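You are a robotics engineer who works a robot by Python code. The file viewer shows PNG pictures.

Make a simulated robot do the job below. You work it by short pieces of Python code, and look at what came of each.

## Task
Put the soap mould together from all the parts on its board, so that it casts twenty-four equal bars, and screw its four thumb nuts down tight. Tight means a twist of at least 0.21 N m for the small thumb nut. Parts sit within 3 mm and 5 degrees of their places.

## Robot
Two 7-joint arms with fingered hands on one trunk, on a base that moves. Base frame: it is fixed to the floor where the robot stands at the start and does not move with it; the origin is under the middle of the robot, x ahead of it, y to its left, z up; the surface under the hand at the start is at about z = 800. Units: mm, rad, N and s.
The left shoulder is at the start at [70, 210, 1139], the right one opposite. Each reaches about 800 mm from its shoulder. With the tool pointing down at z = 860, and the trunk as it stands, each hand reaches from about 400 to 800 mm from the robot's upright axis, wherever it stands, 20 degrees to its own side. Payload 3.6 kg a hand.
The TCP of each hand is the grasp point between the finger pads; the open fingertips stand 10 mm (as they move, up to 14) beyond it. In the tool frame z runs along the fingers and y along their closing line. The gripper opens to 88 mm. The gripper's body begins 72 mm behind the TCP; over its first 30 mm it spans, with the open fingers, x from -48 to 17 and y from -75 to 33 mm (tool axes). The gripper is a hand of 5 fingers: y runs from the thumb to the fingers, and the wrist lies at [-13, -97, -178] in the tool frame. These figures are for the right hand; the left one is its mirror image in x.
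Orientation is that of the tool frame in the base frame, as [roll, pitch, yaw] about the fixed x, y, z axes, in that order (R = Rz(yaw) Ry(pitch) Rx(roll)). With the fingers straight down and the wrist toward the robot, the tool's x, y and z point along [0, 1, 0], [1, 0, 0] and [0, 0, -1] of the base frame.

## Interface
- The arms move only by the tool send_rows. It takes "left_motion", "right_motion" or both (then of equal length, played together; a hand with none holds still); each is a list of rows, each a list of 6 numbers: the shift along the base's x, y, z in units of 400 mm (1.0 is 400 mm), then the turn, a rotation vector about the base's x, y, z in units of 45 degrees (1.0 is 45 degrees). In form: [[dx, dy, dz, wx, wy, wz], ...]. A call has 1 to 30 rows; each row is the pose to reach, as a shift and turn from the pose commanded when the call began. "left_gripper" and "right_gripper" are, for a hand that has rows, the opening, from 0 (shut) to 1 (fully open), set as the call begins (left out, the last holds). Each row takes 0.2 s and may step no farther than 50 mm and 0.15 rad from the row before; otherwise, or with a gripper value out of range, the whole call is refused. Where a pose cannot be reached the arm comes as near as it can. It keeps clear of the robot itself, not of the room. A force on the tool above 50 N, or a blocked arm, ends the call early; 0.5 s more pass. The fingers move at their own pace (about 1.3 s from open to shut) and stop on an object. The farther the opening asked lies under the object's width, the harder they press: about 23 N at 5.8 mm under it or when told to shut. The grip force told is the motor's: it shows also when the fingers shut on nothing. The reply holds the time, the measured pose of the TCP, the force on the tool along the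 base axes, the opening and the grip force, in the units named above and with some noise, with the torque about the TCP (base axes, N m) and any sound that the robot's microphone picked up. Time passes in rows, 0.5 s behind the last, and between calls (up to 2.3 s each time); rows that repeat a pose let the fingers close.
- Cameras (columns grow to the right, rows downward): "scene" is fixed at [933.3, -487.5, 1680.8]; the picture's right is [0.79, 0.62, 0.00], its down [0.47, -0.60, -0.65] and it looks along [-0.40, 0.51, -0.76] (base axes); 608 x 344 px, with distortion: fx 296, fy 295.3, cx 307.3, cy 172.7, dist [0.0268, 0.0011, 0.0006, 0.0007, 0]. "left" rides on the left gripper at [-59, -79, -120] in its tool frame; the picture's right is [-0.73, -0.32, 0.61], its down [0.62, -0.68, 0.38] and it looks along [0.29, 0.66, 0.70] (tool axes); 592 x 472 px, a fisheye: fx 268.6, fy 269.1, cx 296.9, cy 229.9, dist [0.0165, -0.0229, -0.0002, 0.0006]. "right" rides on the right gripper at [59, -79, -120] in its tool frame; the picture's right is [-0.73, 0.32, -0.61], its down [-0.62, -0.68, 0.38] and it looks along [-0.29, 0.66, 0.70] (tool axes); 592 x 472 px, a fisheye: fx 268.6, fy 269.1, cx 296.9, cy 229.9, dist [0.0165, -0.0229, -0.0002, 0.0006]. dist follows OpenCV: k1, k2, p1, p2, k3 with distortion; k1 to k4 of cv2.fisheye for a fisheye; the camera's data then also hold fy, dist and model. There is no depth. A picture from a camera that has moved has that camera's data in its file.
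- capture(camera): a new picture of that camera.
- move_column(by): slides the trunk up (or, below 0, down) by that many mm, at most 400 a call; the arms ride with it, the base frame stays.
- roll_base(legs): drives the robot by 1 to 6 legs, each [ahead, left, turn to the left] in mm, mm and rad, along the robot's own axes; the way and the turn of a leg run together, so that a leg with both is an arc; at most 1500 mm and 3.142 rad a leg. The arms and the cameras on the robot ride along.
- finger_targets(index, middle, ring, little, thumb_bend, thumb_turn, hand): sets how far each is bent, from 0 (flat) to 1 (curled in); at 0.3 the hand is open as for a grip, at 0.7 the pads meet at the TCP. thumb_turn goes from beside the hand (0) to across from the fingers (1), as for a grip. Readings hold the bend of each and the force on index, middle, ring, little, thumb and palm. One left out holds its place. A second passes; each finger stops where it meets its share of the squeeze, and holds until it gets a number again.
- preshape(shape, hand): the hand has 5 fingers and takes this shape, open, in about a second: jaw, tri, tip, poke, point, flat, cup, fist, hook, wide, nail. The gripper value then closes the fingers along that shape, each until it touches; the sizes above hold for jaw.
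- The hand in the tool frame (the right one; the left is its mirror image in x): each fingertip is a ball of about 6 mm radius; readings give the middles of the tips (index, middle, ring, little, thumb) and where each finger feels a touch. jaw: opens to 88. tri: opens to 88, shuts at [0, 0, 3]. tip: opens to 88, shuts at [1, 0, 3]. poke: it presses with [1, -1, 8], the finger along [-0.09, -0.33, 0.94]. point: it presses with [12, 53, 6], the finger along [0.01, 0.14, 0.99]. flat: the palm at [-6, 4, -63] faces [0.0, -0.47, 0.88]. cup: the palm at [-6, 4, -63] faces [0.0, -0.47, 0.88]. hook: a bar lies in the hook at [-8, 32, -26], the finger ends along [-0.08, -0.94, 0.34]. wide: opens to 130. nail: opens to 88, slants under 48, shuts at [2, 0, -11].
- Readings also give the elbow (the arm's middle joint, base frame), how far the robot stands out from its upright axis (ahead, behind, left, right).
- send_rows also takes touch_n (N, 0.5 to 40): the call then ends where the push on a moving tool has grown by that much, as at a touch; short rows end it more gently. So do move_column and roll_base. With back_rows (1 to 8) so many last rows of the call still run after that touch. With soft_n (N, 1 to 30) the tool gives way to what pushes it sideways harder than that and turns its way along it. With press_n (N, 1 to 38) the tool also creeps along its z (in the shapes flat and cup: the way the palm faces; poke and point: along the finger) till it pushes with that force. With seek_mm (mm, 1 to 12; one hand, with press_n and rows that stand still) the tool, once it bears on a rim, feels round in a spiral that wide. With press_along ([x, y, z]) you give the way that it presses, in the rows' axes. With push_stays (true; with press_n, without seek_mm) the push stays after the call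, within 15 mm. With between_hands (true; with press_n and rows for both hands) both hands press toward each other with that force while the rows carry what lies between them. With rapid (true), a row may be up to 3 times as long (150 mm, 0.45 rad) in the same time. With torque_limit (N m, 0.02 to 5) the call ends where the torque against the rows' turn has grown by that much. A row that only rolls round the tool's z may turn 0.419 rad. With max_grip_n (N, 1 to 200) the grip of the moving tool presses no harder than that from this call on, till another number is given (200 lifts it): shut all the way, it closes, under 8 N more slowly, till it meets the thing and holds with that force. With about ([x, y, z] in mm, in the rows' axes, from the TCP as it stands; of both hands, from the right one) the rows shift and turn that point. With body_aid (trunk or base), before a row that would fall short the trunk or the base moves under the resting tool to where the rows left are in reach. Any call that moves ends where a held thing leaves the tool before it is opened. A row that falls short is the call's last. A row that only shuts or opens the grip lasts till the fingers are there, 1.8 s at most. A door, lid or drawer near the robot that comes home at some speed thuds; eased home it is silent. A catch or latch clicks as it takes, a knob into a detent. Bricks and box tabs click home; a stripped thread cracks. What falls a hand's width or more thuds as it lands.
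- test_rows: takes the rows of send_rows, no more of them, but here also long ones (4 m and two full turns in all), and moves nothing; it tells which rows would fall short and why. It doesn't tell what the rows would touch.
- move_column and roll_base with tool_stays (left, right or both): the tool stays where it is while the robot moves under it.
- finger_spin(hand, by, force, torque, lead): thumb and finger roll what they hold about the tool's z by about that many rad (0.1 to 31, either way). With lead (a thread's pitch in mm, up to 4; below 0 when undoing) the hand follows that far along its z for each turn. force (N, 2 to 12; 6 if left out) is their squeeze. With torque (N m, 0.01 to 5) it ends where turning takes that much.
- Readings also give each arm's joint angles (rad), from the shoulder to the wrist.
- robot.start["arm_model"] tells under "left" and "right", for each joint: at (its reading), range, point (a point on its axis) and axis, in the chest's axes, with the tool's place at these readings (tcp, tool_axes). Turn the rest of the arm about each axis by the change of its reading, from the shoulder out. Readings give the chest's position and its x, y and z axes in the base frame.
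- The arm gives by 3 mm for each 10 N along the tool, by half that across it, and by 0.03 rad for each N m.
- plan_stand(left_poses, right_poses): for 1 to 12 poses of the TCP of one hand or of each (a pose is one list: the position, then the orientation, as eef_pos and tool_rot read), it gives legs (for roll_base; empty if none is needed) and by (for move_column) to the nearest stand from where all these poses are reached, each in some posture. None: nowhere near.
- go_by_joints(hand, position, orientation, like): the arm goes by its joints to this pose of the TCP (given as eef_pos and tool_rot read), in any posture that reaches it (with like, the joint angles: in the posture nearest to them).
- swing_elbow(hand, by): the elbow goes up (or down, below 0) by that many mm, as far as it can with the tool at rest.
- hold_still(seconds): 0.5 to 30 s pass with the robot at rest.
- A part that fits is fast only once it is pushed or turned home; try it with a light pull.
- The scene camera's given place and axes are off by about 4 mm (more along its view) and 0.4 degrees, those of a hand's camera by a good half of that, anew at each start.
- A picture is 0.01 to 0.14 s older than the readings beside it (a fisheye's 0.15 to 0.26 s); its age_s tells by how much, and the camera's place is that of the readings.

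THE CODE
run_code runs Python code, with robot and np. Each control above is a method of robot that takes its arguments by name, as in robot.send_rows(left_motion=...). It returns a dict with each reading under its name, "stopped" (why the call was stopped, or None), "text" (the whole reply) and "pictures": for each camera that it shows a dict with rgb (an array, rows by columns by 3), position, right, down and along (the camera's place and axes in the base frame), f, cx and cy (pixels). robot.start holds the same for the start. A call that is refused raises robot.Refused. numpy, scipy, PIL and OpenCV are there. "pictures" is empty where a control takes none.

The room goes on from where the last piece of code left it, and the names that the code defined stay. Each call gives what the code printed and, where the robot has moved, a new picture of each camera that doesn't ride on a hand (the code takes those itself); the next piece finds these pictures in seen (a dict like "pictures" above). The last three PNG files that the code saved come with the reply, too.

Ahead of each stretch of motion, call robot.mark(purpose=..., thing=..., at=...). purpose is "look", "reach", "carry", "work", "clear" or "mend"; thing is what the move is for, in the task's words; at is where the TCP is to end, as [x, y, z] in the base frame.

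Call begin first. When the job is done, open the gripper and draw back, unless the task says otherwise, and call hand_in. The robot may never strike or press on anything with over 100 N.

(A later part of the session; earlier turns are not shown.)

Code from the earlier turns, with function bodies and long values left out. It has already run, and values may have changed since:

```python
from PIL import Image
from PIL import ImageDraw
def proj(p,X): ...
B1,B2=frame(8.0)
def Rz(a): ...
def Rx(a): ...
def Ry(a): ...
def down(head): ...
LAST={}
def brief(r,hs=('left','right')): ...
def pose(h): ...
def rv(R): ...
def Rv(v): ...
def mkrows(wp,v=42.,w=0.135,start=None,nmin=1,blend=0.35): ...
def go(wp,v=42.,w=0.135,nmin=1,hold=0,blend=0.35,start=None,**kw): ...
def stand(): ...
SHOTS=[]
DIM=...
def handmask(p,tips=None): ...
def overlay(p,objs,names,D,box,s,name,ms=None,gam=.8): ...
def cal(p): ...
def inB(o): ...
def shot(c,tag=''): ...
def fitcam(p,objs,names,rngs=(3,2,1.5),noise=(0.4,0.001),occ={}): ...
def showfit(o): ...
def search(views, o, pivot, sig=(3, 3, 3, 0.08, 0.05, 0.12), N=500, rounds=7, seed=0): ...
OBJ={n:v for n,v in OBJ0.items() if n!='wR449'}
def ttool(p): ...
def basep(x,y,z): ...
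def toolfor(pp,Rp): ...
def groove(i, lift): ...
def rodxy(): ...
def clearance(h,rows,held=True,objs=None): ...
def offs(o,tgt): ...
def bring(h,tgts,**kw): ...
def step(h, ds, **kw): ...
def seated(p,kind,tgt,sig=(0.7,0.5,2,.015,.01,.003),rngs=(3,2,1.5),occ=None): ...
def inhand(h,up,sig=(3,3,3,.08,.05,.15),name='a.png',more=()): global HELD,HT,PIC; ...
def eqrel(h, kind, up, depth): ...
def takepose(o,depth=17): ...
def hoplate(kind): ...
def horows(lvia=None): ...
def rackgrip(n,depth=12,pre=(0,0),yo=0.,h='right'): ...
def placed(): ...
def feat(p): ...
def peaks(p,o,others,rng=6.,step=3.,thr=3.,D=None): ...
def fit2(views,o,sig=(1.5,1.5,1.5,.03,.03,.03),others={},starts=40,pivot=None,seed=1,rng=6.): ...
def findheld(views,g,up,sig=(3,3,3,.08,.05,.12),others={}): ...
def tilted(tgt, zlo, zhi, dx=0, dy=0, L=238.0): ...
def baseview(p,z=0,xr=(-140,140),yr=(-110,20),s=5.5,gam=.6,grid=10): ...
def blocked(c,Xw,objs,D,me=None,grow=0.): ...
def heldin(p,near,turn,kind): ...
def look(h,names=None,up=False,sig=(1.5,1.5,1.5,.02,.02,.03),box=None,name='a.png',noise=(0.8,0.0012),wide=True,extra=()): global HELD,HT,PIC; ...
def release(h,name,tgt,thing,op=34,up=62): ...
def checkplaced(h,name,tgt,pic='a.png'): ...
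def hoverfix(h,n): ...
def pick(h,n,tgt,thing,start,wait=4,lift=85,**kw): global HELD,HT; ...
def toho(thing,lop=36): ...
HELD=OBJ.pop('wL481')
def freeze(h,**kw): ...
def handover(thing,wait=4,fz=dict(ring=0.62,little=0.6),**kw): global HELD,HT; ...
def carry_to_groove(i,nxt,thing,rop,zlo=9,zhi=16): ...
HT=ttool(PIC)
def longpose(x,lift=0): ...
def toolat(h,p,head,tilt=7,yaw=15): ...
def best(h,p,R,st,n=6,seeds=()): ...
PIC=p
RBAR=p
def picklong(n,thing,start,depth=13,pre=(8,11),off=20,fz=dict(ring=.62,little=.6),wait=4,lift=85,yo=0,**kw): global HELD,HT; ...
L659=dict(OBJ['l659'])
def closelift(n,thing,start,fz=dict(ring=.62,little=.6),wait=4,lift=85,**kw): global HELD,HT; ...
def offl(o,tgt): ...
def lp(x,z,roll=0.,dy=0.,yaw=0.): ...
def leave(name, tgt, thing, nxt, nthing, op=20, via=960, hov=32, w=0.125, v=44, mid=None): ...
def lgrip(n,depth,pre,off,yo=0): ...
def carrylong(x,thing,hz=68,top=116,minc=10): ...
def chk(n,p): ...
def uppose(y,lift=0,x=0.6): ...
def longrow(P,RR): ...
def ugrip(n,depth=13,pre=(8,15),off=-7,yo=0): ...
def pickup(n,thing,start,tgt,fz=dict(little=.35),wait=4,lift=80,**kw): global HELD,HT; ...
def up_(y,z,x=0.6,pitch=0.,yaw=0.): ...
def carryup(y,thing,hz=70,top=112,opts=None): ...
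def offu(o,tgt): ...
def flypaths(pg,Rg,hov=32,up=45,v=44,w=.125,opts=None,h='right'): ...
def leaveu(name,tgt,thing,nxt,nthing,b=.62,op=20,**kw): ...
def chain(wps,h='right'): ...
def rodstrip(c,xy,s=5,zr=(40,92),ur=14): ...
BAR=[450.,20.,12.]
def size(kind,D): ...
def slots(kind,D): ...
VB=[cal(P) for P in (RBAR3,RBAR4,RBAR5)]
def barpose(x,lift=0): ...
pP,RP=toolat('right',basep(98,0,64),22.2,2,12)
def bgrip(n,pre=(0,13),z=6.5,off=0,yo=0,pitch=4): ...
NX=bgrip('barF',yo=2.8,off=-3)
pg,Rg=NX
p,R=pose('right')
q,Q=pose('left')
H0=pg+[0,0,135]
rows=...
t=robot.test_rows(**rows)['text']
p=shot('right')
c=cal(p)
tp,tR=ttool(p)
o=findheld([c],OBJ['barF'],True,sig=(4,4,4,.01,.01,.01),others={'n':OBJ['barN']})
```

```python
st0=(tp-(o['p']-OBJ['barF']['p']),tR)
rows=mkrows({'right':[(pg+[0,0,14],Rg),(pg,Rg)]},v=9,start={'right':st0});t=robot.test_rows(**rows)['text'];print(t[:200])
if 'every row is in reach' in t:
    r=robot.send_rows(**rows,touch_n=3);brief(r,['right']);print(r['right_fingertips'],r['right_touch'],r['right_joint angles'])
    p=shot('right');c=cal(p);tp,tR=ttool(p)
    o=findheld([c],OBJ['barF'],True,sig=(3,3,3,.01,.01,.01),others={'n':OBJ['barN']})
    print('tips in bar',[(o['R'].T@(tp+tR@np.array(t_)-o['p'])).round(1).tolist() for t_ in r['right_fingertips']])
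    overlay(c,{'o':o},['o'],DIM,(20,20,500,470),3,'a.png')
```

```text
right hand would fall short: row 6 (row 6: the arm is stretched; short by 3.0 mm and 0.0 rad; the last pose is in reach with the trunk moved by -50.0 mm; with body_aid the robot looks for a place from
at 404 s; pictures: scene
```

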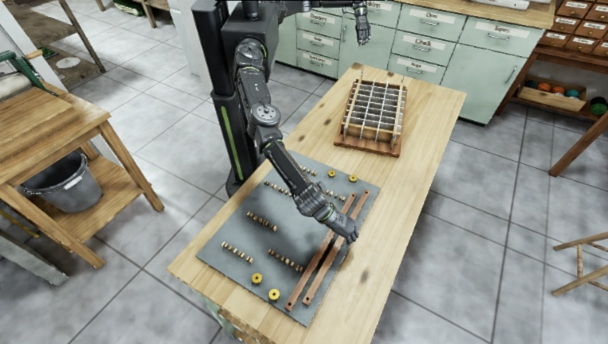

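```python
r=go({'right':[(pg+[0,0,22],Rg)]},v=9,start={'right':st0})
r=robot.move_column(by=-22.,touch_n=3);brief(r,['right']);print(r['right_fingertips'],r['right_touch'],r['right_joint angles'],stand())
p=shot('right');c=cal(p);tp,tR=ttool(p)
o=findheld([c],OBJ['barF'],True,sig=(3,3,3,.01,.01,.01),others={'n':OBJ['barN']})
print('tips in bar',[(o['R'].T@(tp+tR@np.array(t_)-o['p'])).round(1).tolist() for t_ in r['right_fingertips']])
overlay(c,{'o':o},['o'],DIM,(20,20,500,470),3,'a.png')
```

```text
t 405.5 stopped: None
  right [737.3 -51.3 839.3] [ 3.126 -0.072  1.943] F [0.0, 0.2, 0.2] T [0.0, -0.06, 0.02] w 27.1 grip 0.0 [0.0, 0.0, 0.0, 0.0, 0.0, 0.0]
  | right joints allow a turn about the tool's z of: [1.745, 0.0]
t 407.5 stopped: None
  right [737.5 -49.2 818.5] [ 3.128 -0.069  1.937] F [0.4, 0.8, 1.1] T [0.0, 0.04, 0.02] w 27.5 grip 0.1 [0.1, 0.1, 0.0, 0.0, 1.4, 0.0]
[[5.5, 19.2, 3.1], [-9.4, 19.6, 3.1], [-23.7, 19.9, 1.4], [-35.7, 21.3, -10.0], [-0.7, -19.8, 3.4]] [None, None, None, None, [-0.1, -21.7, 9.0]] [1.168, 1.23, -1.414, 0.354, 2.306, -0.948, -0.911] (-33.5, 319.4, np.float64(32.793751755377244), 1094.5)
  fit n 388 mad 0.10 inl 0.92 sd [1.09 0.29 0.42 0.34 0.19 0.12]
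  scores [np.float64(0.76), np.float64(0.77)]
tips in bar [[-13.7, 20.1, 8.2], [0.7, 23.8, 7.2], [14.7, 27.2, 7.9], [26.9, 31.3, 18.4], [0.9, -16.6, 6.9]]
at 408 s; pictures: scene, a.png
```

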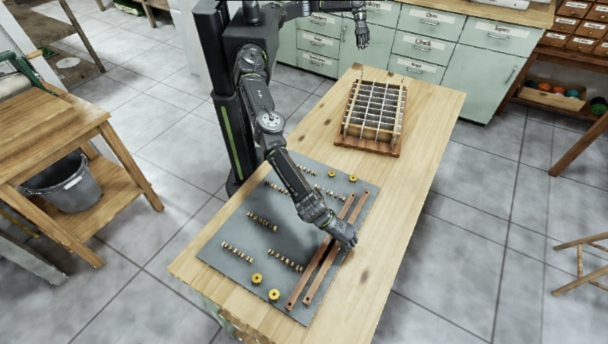

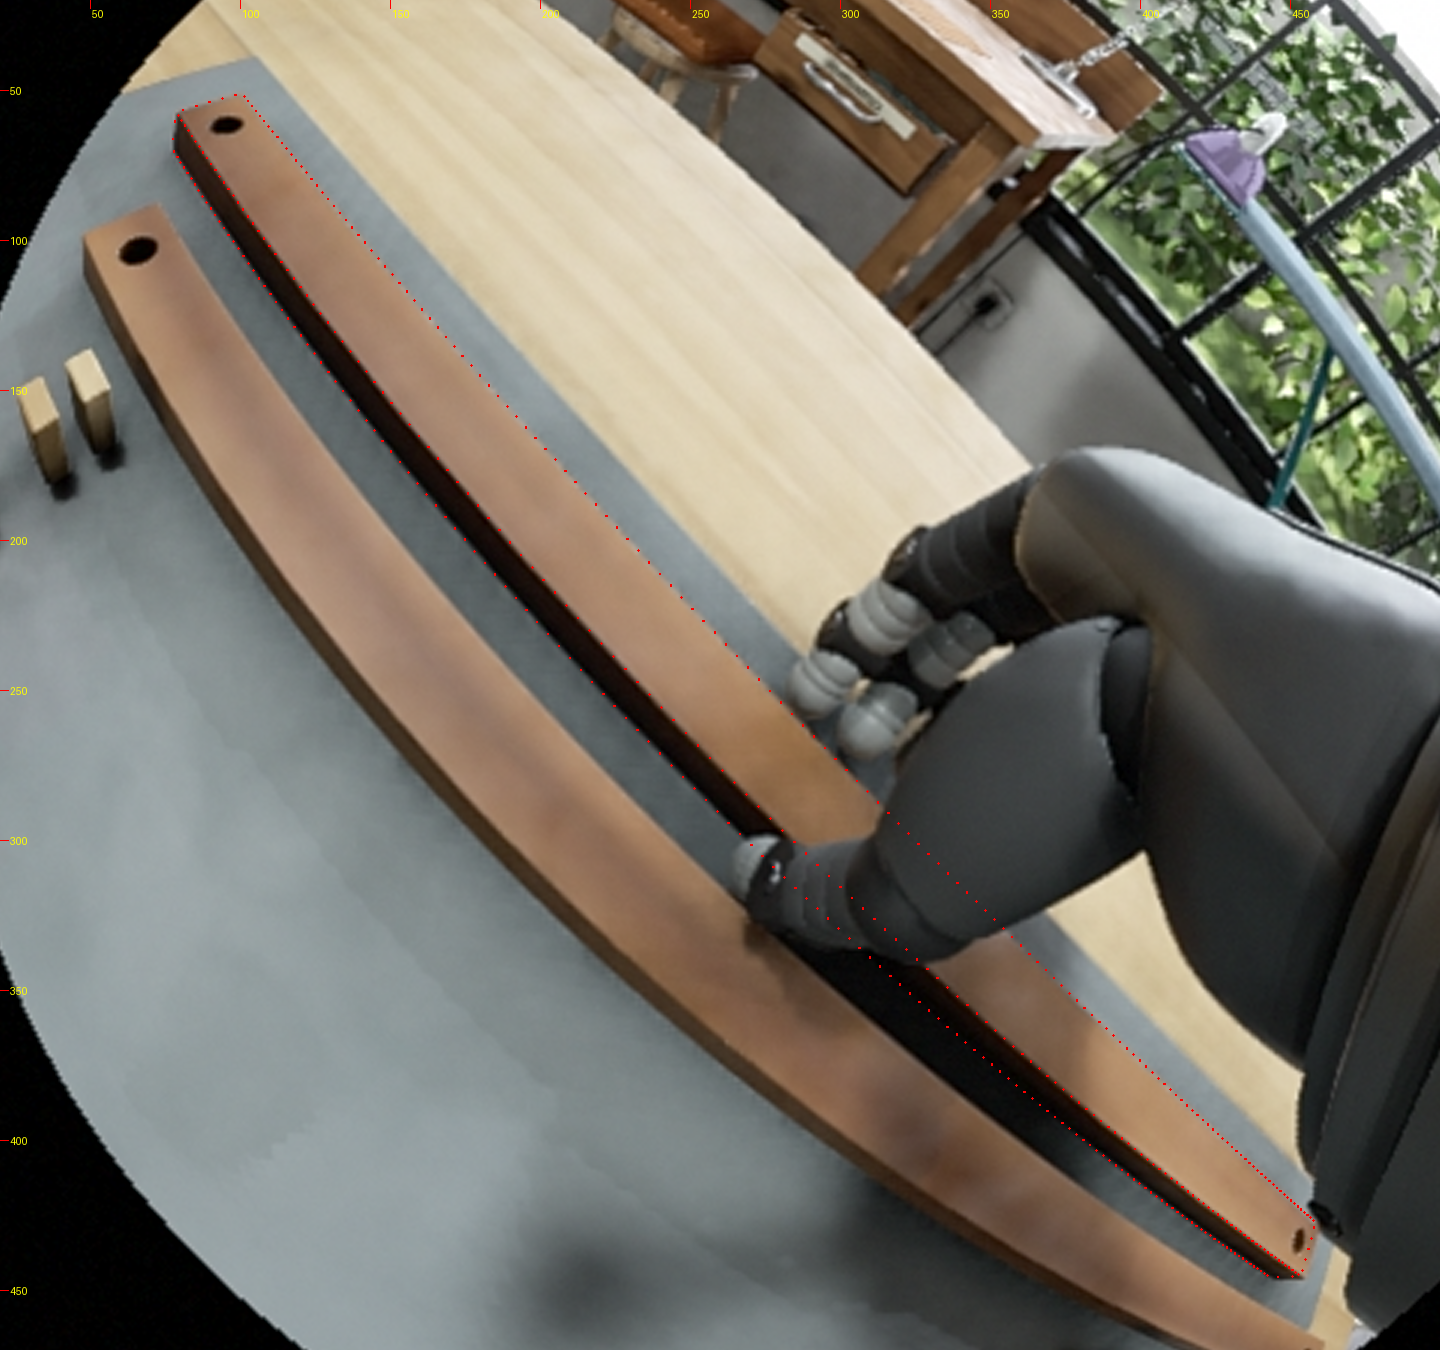

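```python
OBJ['barF'].update(p=o['p'],R=o['R'])
if closelift('barF','clamp bar',(tp,tR),fz=dict(little=.5),wait=4,lift=60):
    o=inhand('right',True,sig=(2,2,2,.1,.06,.08))
    tp,tR=HT;print('tips in bar',[(o['R'].T@(tp+tR@np.array(t_)-o['p'])).round(1).tolist() for t_ in LAST['right_fingertips']])
```

```text
t 409.1 stopped: None
  right [737.5 -49.1 818.2] [ 3.127 -0.07   1.938] F [0.9, -0.2, 1.2] T [0.0, -0.04, 0.09] w 11.7 grip 23.2 [11.7, 5.7, 4.1, 0.1, 20.8, 0.0]
  | right joints allow a turn about the tool's z of: [1.745, 0.0]
  tips [[2.5, 12.8, 2.9], [-9.6, 10.4, 3.5], [-23.0, 8.3, 0.0], [-35.9, 9.7, -10.7], [-0.4, -13.8, 2.5]]
t 410.0 stopped: None
  right [737.4 -49.1 818.2] [ 3.127 -0.07   1.938] F [-0.3, 0.3, 2.0] T [0.01, -0.03, 0.11] w 13.0 grip 21.6 [11.8, 6.0, 4.0, 0.1, 21.4, 0.0]
  tips [[2.5, 12.8, 2.9], [-9.6, 10.4, 3.5], [-23.0, 8.3, 0.0], [-36.0, 29.9, -9.9], [0.9, -13.8, 1.8]] [0.63, 0.66, 0.68, 0.5, 0.63, 1.0]
t 411.5 stopped: None
  right [738.5 -50.5 876.9] [ 3.129 -0.07   1.937] F [-0.9, 0.6, -1.1] T [-0.03, -0.01, -0.01] w 13.1 grip 21.0 [12.5, 5.5, 2.8, 0.0, 20.7, 0.0]
  | right joints allow a turn about the tool's z of: [1.745, 0.0]
[[3.2, 14.4, 3.8], [-9.6, 10.4, 3.5], [-23.3, 7.2, -0.2], [-36.0, 29.9, -9.9], [1.9, -14.0, 1.8]]
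  fit n 384 mad 0.08 inl 0.99 sd [1.04 0.32 0.4  0.33 0.16 0.12]
  scores [np.float64(0.94), np.float64(0.26)]
  in tool: near edge [-1.91  0.99 -0.03] turn deg [ 1.74 -6.94 17.76]
tips in bar [[-9.4, 11.2, 8.9], [4.0, 11.3, 7.6], [18.4, 12.5, 9.5], [24.7, 37.8, 18.8], [0.7, -15.4, 9.4]]
at 412 s; pictures: scene, a.png
```

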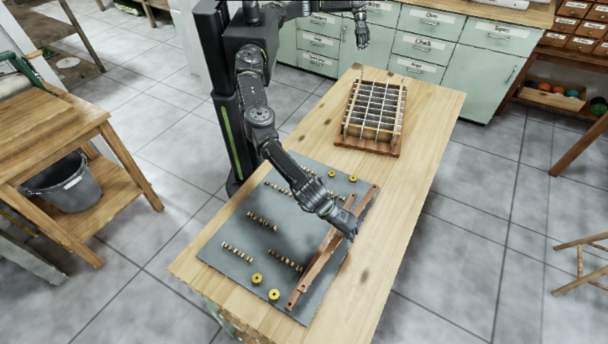

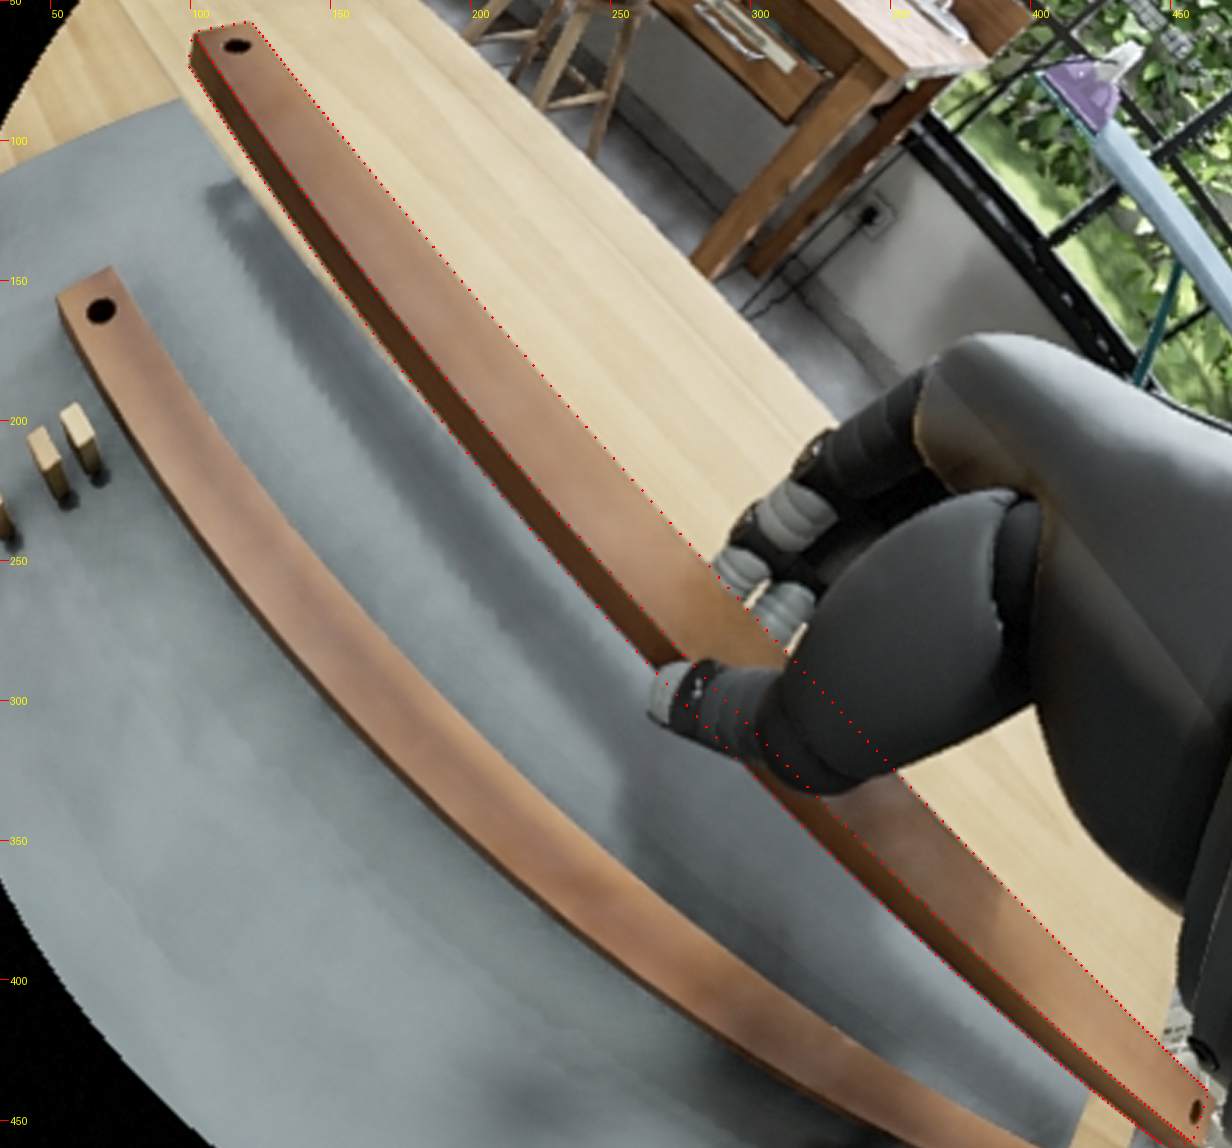

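```python
ROD={'nr':np.array([-97.0,-211.8]),'nl':np.array([-96.9,212.1]),'fr':np.array([98.3,-212.0]),'fl':np.array([98.3,212.0])};RT=79.5
def bp(s,zl,zr,dl=(0,0),dr=0.):
    # bar over the rods of side s: undersides of the holes zl / zr over the rod tops; dl: left hole's offset, dr: right hole's offset across
    a=basep(*(ROD[s+'l']+dl),RT+zl);b=basep(*(ROD[s+'r']+[dr,0]),RT+zr)
    x=(b-a)/np.linalg.norm(b-a);y=np.cross([0,0,1],x);y/=np.linalg.norm(y)
    return a+x*212,np.array([x,y,np.cross(x,y)]).T
def offb(o,s):
    Rb=OBJ['base']['R']
    for nm,x in (('l',-212),('r',212)): print('    hole',nm,Rb.T@(o['p']+o['R']@[x,0,0]-basep(*ROD[s+nm],RT)))
    print('    roll deg %.1f'%np.degrees(np.arcsin(o['R'][2,1])))
    tp,tR=HT;print('    tips in bar',[(o['R'].T@(tp+tR@np.array(t_)-o['p'])).round(1).tolist() for t_ in LAST['right_fingertips']])
def carrybar(s,thing='clamp bar'):
    h='right';p,R=pose(h);pb,Rb_=toolfor(*bp(s,15,26));pa,Ra_=toolfor(*bp(s,45,52));ok=False
    for f,z in [(.25,965),(.4,975),(.15,960)]:
        m=p+(pa-p)*f;m[2]=z
        rows=mkrows({h:[(m,Rv(rv(Ra_@R.T)*f)@R),(pa,Ra_),(pb,Rb_)]},v=34,w=.09,blend=.2)
        t=robot.test_rows(**rows)['text'];print(len(rows[h+'_motion']),t.split('\n')[0][:200])
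        if 'every row is in reach' in t: ok=True;break
    c=clearance(h,rows)
    if ok and min(c[:-3])>10:
        robot.mark(purpose='carry',thing=thing,at=list(pb))
        for k in rows: rows[k]+=[rows[k][-1]]*3
        r=robot.send_rows(**rows);brief(r,[h]);print(r['right_fingertips'],r['right_joint angles'],r['right_elbow']);return True
if carrybar('f'):
    o=look('right',up=True,sig=(2,2,2,.06,.05,.08),box=(40,10,500,470));offb(o,'f')
    pl=shot('left');fitcam(pl,OBJ,placed(),noise=(1.5,.002));ob=dict(OBJ);ob['held']=o
    uv=proj(cal(pl),basep(98,212,80));print(uv)
    overlay(cal(pl),ob,['held']+placed(),DIM,(uv[0]-110,uv[1]-90,uv[0]+130,uv[1]+130),5,'b.png')
```

```text
22 every row is in reach
clearance [35, 52, 68, 85, 86, 60, 37, 30, 35, 38, 40, 42, 43, 43, 42, 41, 39, 37, 35, 27, 7, -1]
t 417.5 stopped: None
  right [590.  599.3 935.8] [ 3.097 -0.091  2.274] F [-0.7, -0.1, 0.3] T [-0.01, 0.01, -0.01] w 12.7 grip 20.3 [12.7, 5.4, 2.6, 0.1, 20.5, 0.0]
  | right joints allow a turn about the tool's z of: [1.396, -1.222]
[[3.2, 14.4, 3.8], [-9.6, 10.4, 3.5], [-23.6, 6.4, 0.0], [-36.0, 29.9, -9.9], [3.0, -14.6, 1.9]] [1.574, 0.515, -1.518, 1.323, 1.15, -1.045, 0.81] [444.5, 226.3, 1093.2]
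  fit n 383 mad 0.05 inl 0.99 sd [1.04 0.28 0.36 0.33 0.15 0.11]
  scores [np.float64(0.96), np.float64(0.96)]
cam [-1.23 -0.2   2.16 -0.03  0.05 -0.04] sd [0.14 0.15 0.12 0.04 0.04 0.03] n 897 mad 0.32
  fit n 385 mad 0.05 inl 0.99 sd [0.82 0.28 0.36 0.31 0.14 0.1 ]
  in tool: near edge [-1.17  1.98  0.85] turn deg [ 1.56 -6.89 18.48]
    hole l [ 3.14  3.23 13.34]
    hole r [-0.98  3.37 23.11]
    roll deg 0.3
    tips in bar [[-8.4, 10.4, 9.6], [5.0, 10.7, 8.3], [19.8, 11.3, 10.0], [25.3, 37.5, 19.5], [1.2, -17.0, 10.2]]
cam [ 1.02  1.79  0.28  0.17 -0.08  0.06] sd [0.36 0.35 0.56 0.05 0.05 0.04] n 1490 mad 0.40
[203.7  215.72]
at 418 s; pictures: scene, a.png, b.png
```

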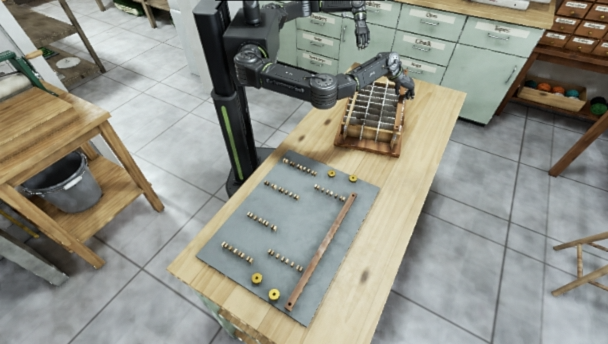

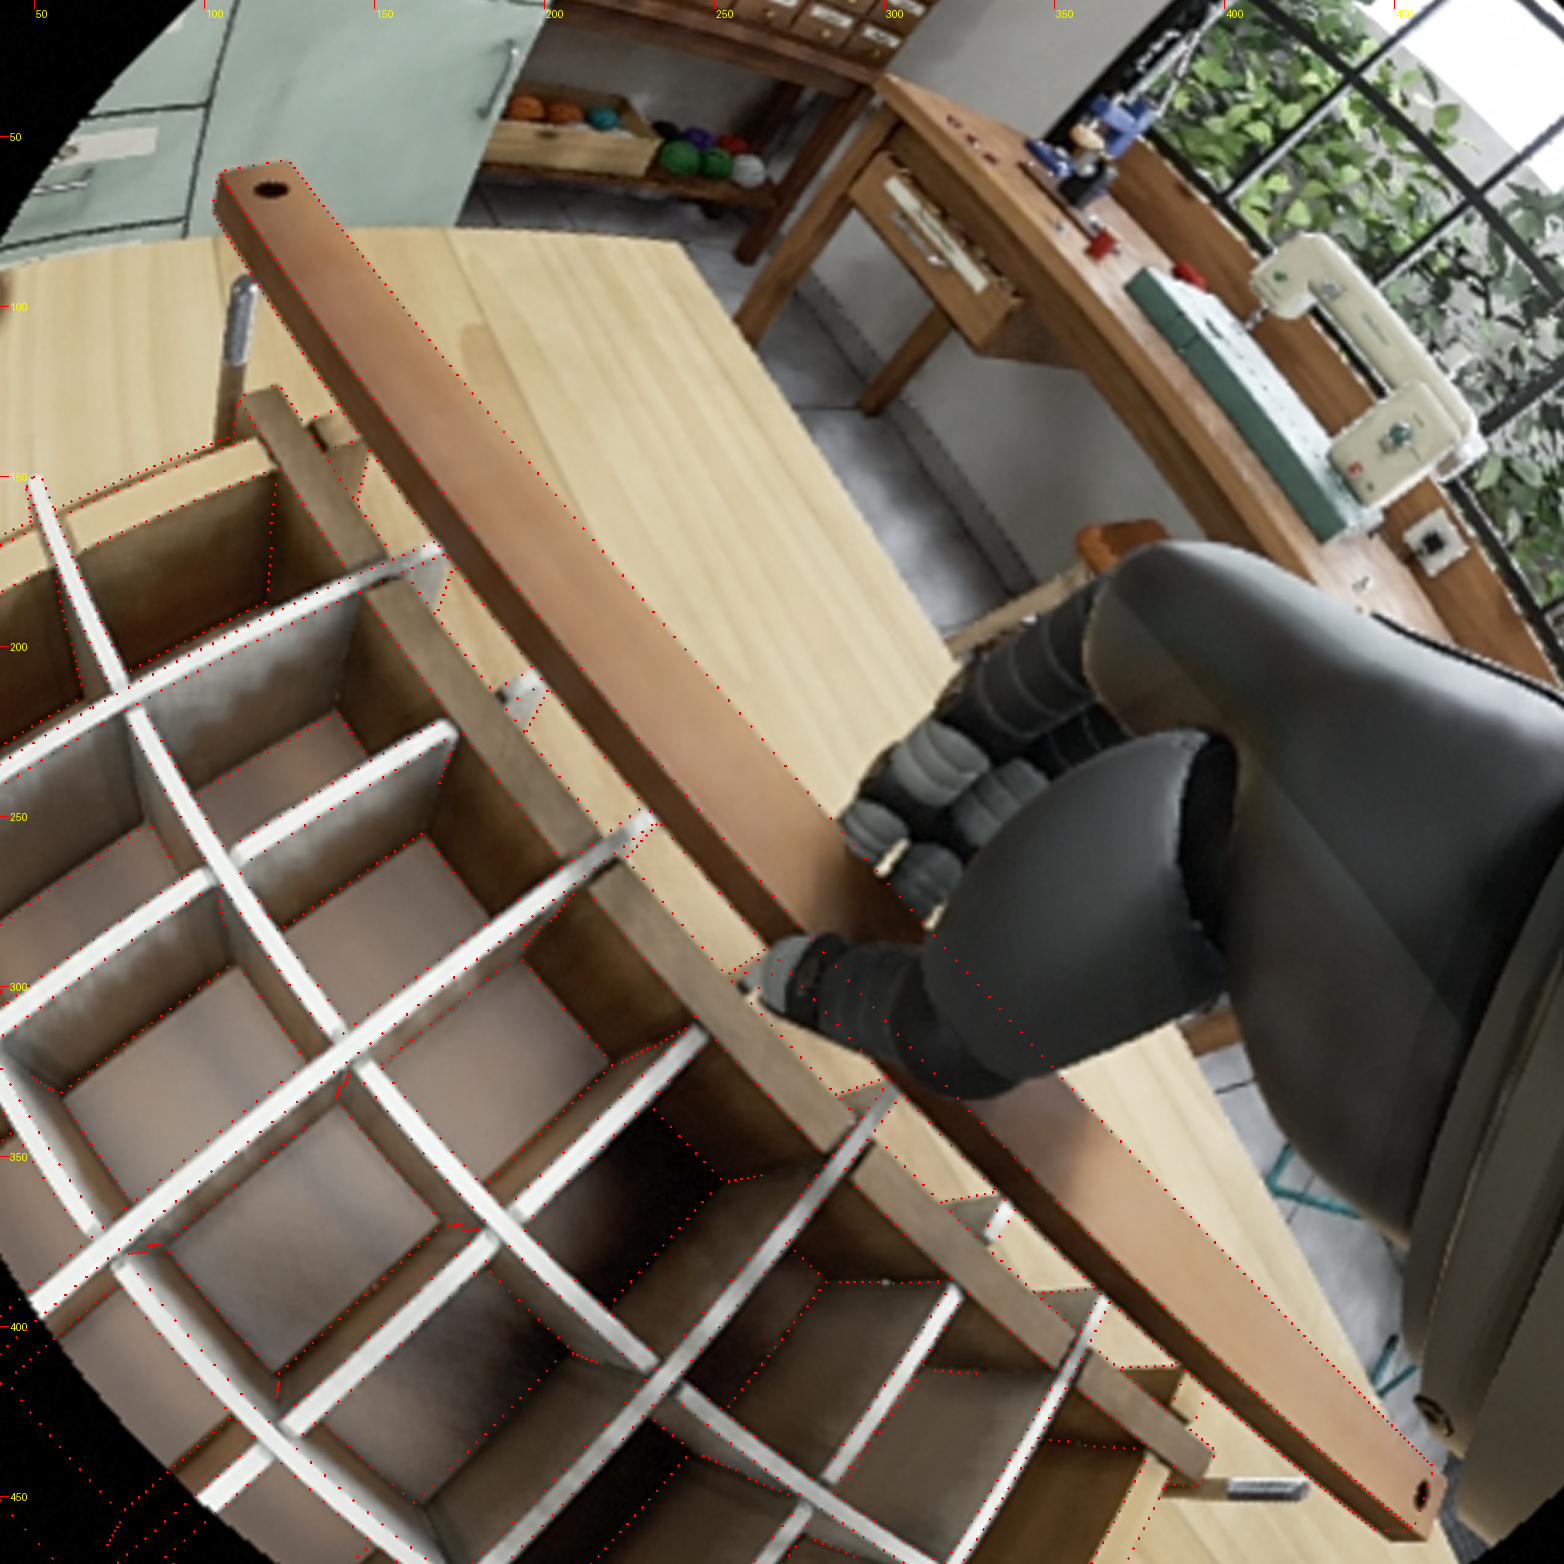

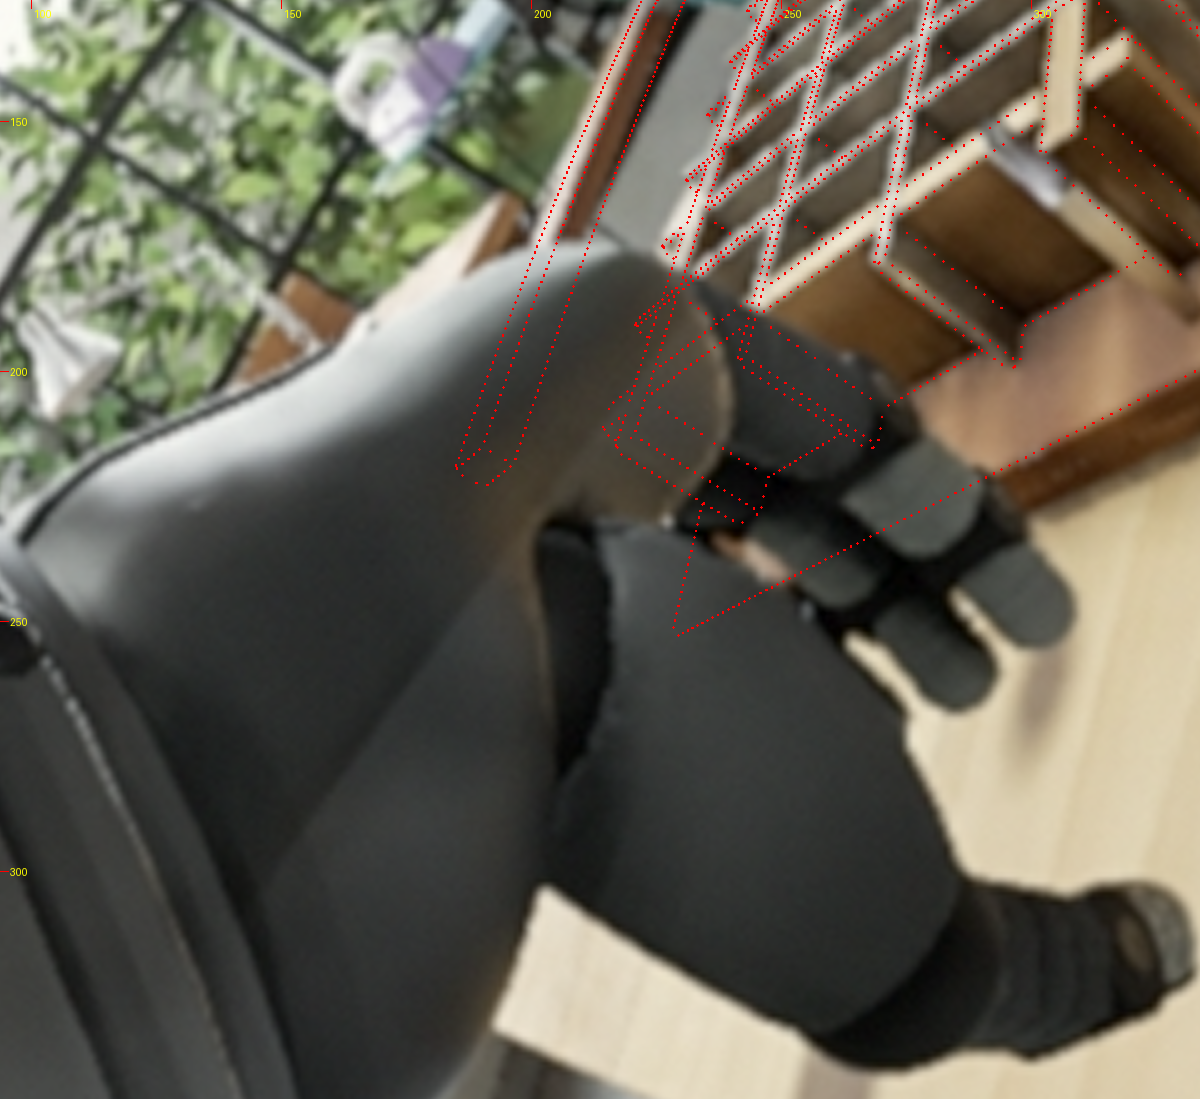

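```python
from scipy.optimize import least_squares
from scipy.ndimage import map_coordinates,gaussian_filter
def blob(c,o,x):
    # centre of the dark hole, in the bar's top plane -> pixel
    O=o['p']+o['R']@[x,0,BAR[2]];g=np.arange(-11,11.01,.25);uu,vv=np.meshgrid(g,g*.8)
    for it in range(3):
        X=O+uu[...,None]*o['R'][:,0]+vv[...,None]*o['R'][:,1];q=proj(c,X);I=map_coordinates(c['rgb'][...,0],[q[...,1],q[...,0]],order=3)
        rr=np.hypot(uu,vv);ring=np.median(I[(rr>7)&(rr<8.5)]);w=np.clip((ring*.8-I)/(ring*.8-I[rr<7].min()),0,.55)*(rr<(9 if it==0 else 7))
        O=O+o['R'][:,0]*(w*uu).sum()/w.sum()+o['R'][:,1]*(w*vv).sum()/w.sum()
    return proj(c,O)
def baredges(c,o,rng=2.5,mask=None):
    out=[];L,W,H=BAR;cam=o['R'].T@(c['position']-o['p']);s=np.sign(cam[1])
    F=gaussian_filter(np.log(c['rgb']+20),(.6,.6,0));hm=handmask(c)
    for k,(y,z) in enumerate([(s*W/2,H),(-s*W/2,H),(s*W/2,0)]):
        for x in np.arange(-218,219,4.):
            P=np.array([x,y,z]);q=proj(c,o['p']+o['R']@P);t=proj(c,o['p']+o['R']@(P+[1,0,0]))-q;n=np.array([-t[1],t[0]])/np.linalg.norm(t)
            if not(4<q[0]<587 and 4<q[1]<467) or hm[int(q[1]),int(q[0])]==HMBAD: continue
            if n@(q-proj(c,o['p']+o['R']@[x,0,H/2]))<0:n=-n
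            d=np.arange(-rng,rng+.01,.1);pts=q+d[:,None]*n
            v=np.stack([map_coordinates(F[...,j],[pts[:,1],pts[:,0]],order=3,prefilter=False) for j in range(3)],1);g=np.linalg.norm(np.gradient(v,axis=0),axis=1);j=g.argmax()
            if 2<j<len(d)-3 and g[j]>.006: out.append((k,P,q+d[j]*n,n))
    return out
hm=handmask(cal(PIC));HMBAD=hm[250,500];print(hm.dtype,HMBAD,hm[200,200])
def barfit(c,o,c2=None,bias=None,show=True):
    o=dict(o)
    for it in range(2):
        E=baredges(c,o);hs=[(x,blob(c,o,x)) for x in(-212,212)];E2=baredges(c2,o,1.5) if c2 is not None else []
        K=np.array([e[0] for e in E]);P=np.array([e[1] for e in E]);Q=np.array([e[2] for e in E]);N=np.array([e[3] for e in E])
        E2=[e for e in E2 if e[0]!=0]
        if E2: K2=np.array([e[0] for e in E2]);P2=np.array([e[1] for e in E2]);Q2=np.array([e[2] for e in E2]);N2=np.array([e[3] for e in E2])
        def res(x):
            p_=o['p']+o['R']@x[:3];R_=o['R']@Rv(x[3:6]/200)
            r=[(((proj(c,p_+P@R_.T)-Q)*N).sum(1)+x[6:9][K])/.35,np.concatenate([(proj(c,p_+R_@[h,0,BAR[2]])-u)/.12 for h,u in hs]),(x[6:9]-(0 if bias is None else bias))/(.3 if bias is None else .08),x[9:11]/.5,[(np.arcsin(R_[2,1])-np.arcsin(o['R'][2,1]))/.03]]
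            if E2: r.append((((proj(c2,p_+P2@R_.T)-Q2)*N2).sum(1)+x[9:11][K2-1])/.6)
            return np.concatenate(r)
        s=least_squares(res,np.zeros(11),loss='soft_l1',f_scale=1.5);x=s.x
        o['p']=o['p']+o['R']@x[:3];o['R']=o['R']@Rv(x[3:6]/200)
    if show: print('  barfit n',len(E),len(E2),'bias',x[6:].round(2),'holes',[(proj(c,o['p']+o['R']@[h,0,BAR[2]])-u).round(2).tolist() for h,u in hs],'sd',np.sqrt(np.diag(np.linalg.inv(s.jac.T@s.jac)))[:6].round(2))
    return o
RBF=PIC
# check on the picture with the bar flat on the board
pb_=[P for P in SHOTS if P['cam']=='right' and abs(P['tp'][2]-818)<3][-1];cb=cal(pb_)
ob_=barfit(cb,dict(kind='bar',p=np.array([735.6,-54.6,808]),R=Rz(.2)@L659['R']));print('flat bar: ends z',(ob_['p']+ob_['R']@[-212,0,0])[2],(ob_['p']+ob_['R']@[212,0,0])[2],ob_['p'])
o1=barfit(cal(RBF),HELD);offb(o1,'f')
o2=barfit(cal(RBF),o1,cal(pl));offb(o2,'f')
overlay(cal(pl),{'o':o2},['o'],DIM,(190,0,330,180),6,'a.png');overlay(cal(RBF),{'o':o2},['o'],DIM,(400,400,480,472),10,'b.png')
```

```text
uint8 1 0
  barfit n 280 0 bias [-0.05 -0.71  0.1   0.    0.  ] holes [[0.03, -0.03], [-0.08, 0.14]] sd [0.56 0.18 0.12 2.68 0.32 0.19]
flat bar: ends z 807.2750487553449 808.9280324424403 [736.66 -55.56 808.1 ]
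  barfit n 275 0 bias [-0.17 -0.78 -0.33  0.    0.  ] holes [[0.16, -0.07], [-0.12, 0.1]] sd [0.61 0.2  0.12 3.07 0.33 0.23]
    hole l [ 1.86 -1.17 15.59]
    hole r [-2.88 -1.01 26.28]
    roll deg 2.1
    tips in bar [[-12.8, 12.1, 6.7], [0.5, 12.4, 5.3], [15.4, 13.1, 6.9], [20.8, 39.5, 15.6], [-3.3, -15.3, 8.0]]
  barfit n 275 110 bias [-0.26 -0.81 -0.27  0.88 -0.16] holes [[0.09, -0.04], [-0.1, 0.07]] sd [0.53 0.2  0.11 3.09 0.29 0.19]
    hole l [ 2.62  0.21 14.65]
    hole r [-3.32  0.43 26.99]
    roll deg 2.7
    tips in bar [[-11.4, 12.0, 6.7], [1.9, 12.3, 5.3], [16.8, 13.1, 6.8], [22.2, 39.6, 15.2], [-1.8, -15.3, 8.3]]
at 418 s; pictures: a.png, b.png
```

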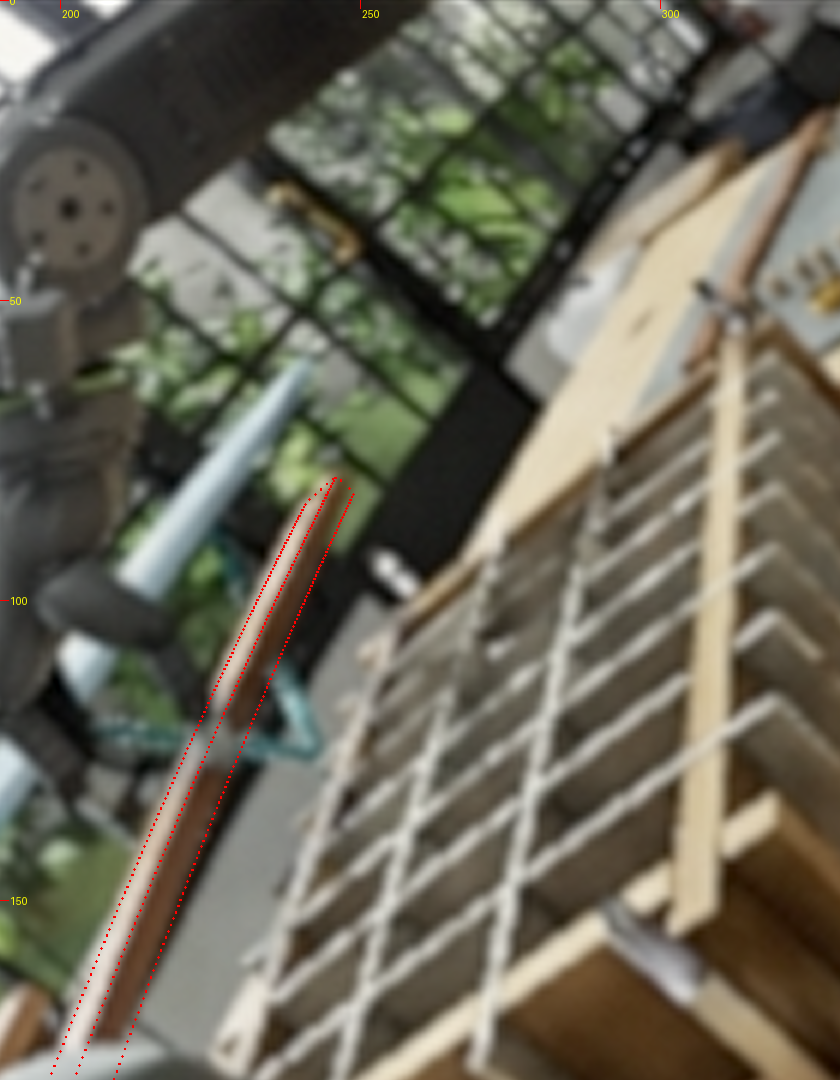

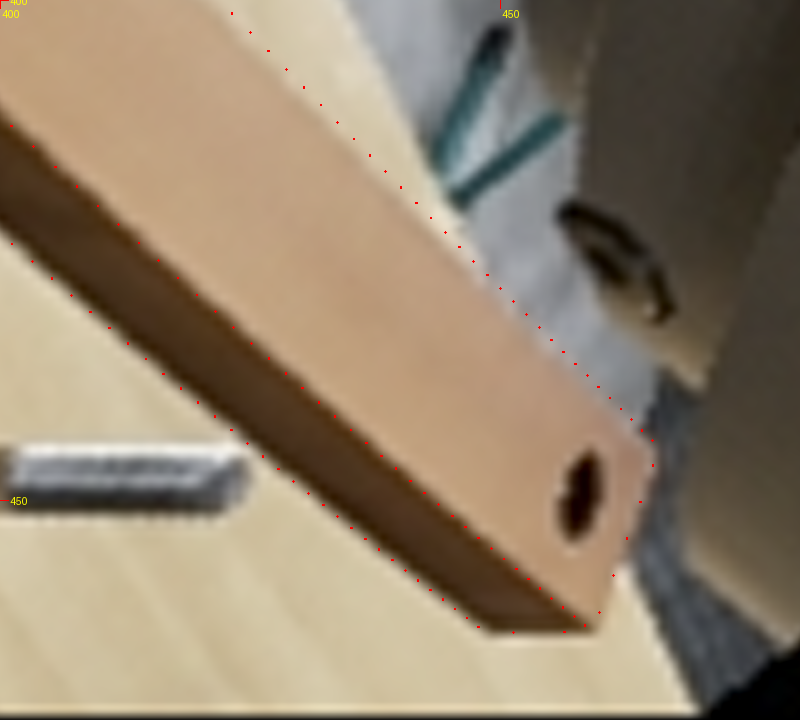

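```python
def lookbar(s,two=True,box=None):
    global HELD,HT,PIC
    H0,T0=HELD,HT
    o=look('right',up=True,sig=(2,2,2,.04,.04,.05),name=None)
    o=barfit(cal(PIC),o)
    offb(o,s)
    if two:
        pl=shot('left');fitcam(pl,OBJ,placed(),noise=(1.5,.002),occ={'held':o});o=barfit(cal(PIC),o,cal(pl));offb(o,s)
    HELD=o
    c=cal(PIC);ims=[]
    for nm in 'lr':
        uv=proj(c,basep(*ROD[s+nm],RT));b=(uv[0]-35,uv[1]-40,uv[0]+40,uv[1]+30)
        overlay(c,{'o':o},['o'],DIM,b,9,'t.png');im=Image.open('t.png').copy();D=ImageDraw.Draw(im)
        for z,rad,col in ((RT,2.7,(0,255,0)),(RT-20,4,(0,255,0))):
            for a in np.linspace(0,2*np.pi,24):
                q=(proj(c,basep(ROD[s+nm][0]+rad*np.cos(a),ROD[s+nm][1]+rad*np.sin(a),z))-b[:2])*9;D.ellipse([q[0]-1,q[1]-1,q[0]+1,q[1]+1],fill=col)
        for a in np.linspace(0,2*np.pi,24):
            q=(proj(c,o['p']+o['R']@[(-212 if nm=='l' else 212)+4.6*np.cos(a),4.6*np.sin(a),0])-b[:2])*9;D.ellipse([q[0]-1,q[1]-1,q[0]+1,q[1]+1],fill=(0,255,255))
        ims.append(im)
    I=Image.new('RGB',(ims[0].width*2,ims[0].height));I.paste(ims[0],(0,0));I.paste(ims[1],(ims[0].width,0));I.save('a.png')
    import os;os.remove('t.png')
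    return o
HELD=o2;HELD['R']=o2['R']@Rx(-1.2)
robot.mark(purpose='carry',thing='clamp bar',at=list(toolfor(*bp('f',-24,-24))[0]))
r=bring('right',[bp('f',3,14)],v=3.5,w=.008,hold=2,touch_n=3)
o=lookbar('f')
```

```text
t 419.3 stopped: None
  right [591.  598.6 922.7] [ 3.124 -0.097  2.279] F [0.4, -1.0, -0.2] T [0.02, 0.01, 0.02] w 12.7 grip 20.3 [12.7, 5.4, 2.6, 0.0, 20.5, 0.0]
  | right joints allow a turn about the tool's z of: [1.222, -1.222]
  fit n 386 mad 0.07 inl 0.99 sd [1.03 0.24 0.31 0.32 0.15 0.11]
  scores [np.float64(0.94), np.float64(0.94)]
cam [-0.64  0.07  1.83 -0.08  0.05 -0.01] sd [0.14 0.14 0.11 0.04 0.04 0.03] n 765 mad 0.30
  fit n 385 mad 0.06 inl 0.99 sd [0.81 0.24 0.3  0.31 0.13 0.09]
  in tool: near edge [-2.08  1.18  0.04] turn deg [ 1.77 -6.89 18.51]
  barfit n 273 0 bias [-0.12 -0.64 -0.33  0.    0.  ] holes [[0.1, -0.05], [-0.13, 0.1]] sd [0.6  0.2  0.12 3.02 0.32 0.23]
    hole l [ 0.66 -1.64  2.82]
    hole r [-1.43 -1.46 15.07]
    roll deg 0.1
    tips in bar [[-12.7, 12.2, 6.8], [0.6, 12.5, 5.4], [15.5, 13.2, 7.0], [21.0, 39.5, 15.9], [-3.1, -15.2, 7.9]]
cam [ 0.98  2.08  0.03  0.17 -0.08  0.05] sd [0.35 0.35 0.55 0.05 0.05 0.04] n 1485 mad 0.39
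  barfit n 273 92 bias [-0.1  -0.71 -0.3   0.77 -0.54] holes [[0.16, -0.1], [-0.11, 0.13]] sd [0.53 0.2  0.12 2.99 0.28 0.2 ]
    hole l [ 0.13 -2.84  3.68]
    hole r [-0.97 -2.7  14.49]
    roll deg 0.1
    tips in bar [[-13.9, 12.3, 6.6], [-0.6, 12.5, 5.3], [14.3, 13.2, 7.0], [19.8, 39.5, 15.8], [-4.4, -15.2, 7.8]]
at 419 s; pictures: scene, a.png
```

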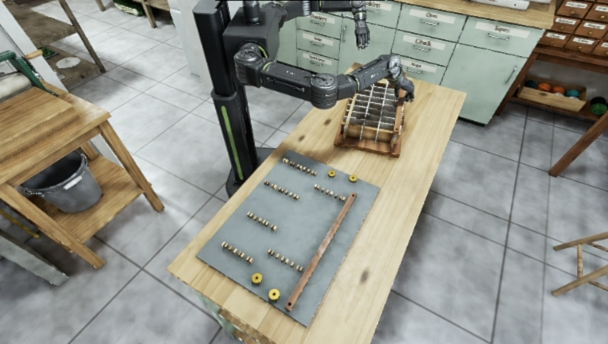

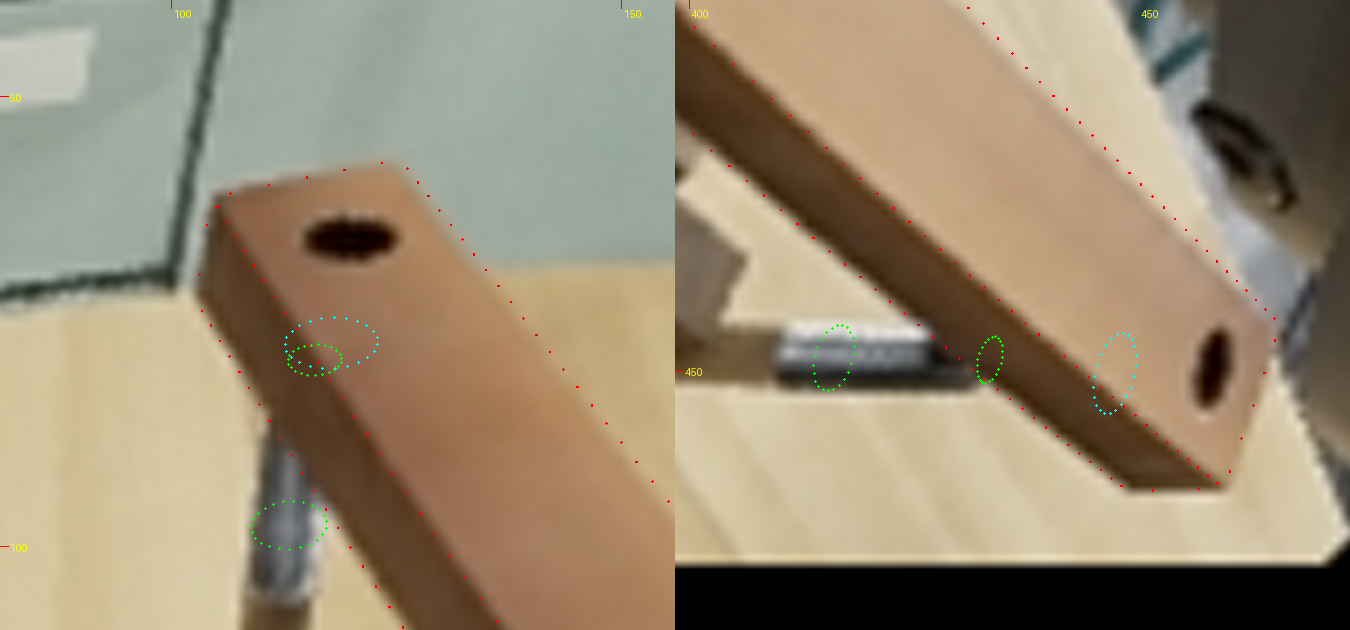

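```python
HELD=barfit(cal(PIC),HELD)
r=bring('right',[bp('f',2,13,dl=(-.4,.4)),bp('f',-7,4,dl=(-.4,.4))],v=2,w=.008,hold=2,touch_n=3,blend=.1)
o=lookbar('f',two=False)
```

```text
barfit n 273 0 bias [-0.12 -0.63 -0.34  0.    0.  ] holes [[0.1, -0.05], [-0.14, 0.11]] sd [0.6  0.2  0.12 3.01 0.32 0.23]
t 421.6 stopped: None
  right [590.9 599.9 911.2] [ 3.124 -0.099  2.288] F [-0.6, 0.3, -0.7] T [0.0, 0.03, 0.0] w 12.7 grip 20.6 [12.6, 5.2, 2.6, 0.1, 20.5, 0.0]
  | right joints allow a turn about the tool's z of: [1.222, -1.222]
  fit n 387 mad 0.07 inl 0.97 sd [1.07 0.34 0.42 0.34 0.16 0.12]
  scores [np.float64(0.88), np.float64(0.85)]
cam [-1.67 -0.58  1.52 -0.13  0.03 -0.04] sd [0.14 0.13 0.11 0.04 0.05 0.03] n 687 mad 0.32
  fit n 388 mad 0.07 inl 0.97 sd [0.83 0.3  0.38 0.32 0.14 0.1 ]
  in tool: near edge [-1.9   1.34  0.19] turn deg [ 1.79 -6.65 18.49]
  barfit n 276 0 bias [-0.1  -0.56 -0.25  0.    0.  ] holes [[0.07, -0.04], [-0.2, 0.21]] sd [0.63 0.21 0.14 2.94 0.33 0.24]
    hole l [-0.66  0.71 -7.95]
    hole r [0.7  0.86 3.11]
    roll deg -0.2
    tips in bar [[-12.2, 12.2, 6.9], [1.1, 12.5, 5.5], [16.0, 13.2, 7.2], [21.4, 39.5, 16.3], [-2.6, -15.2, 7.8]]
at 422 s; pictures: scene, a.png
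```

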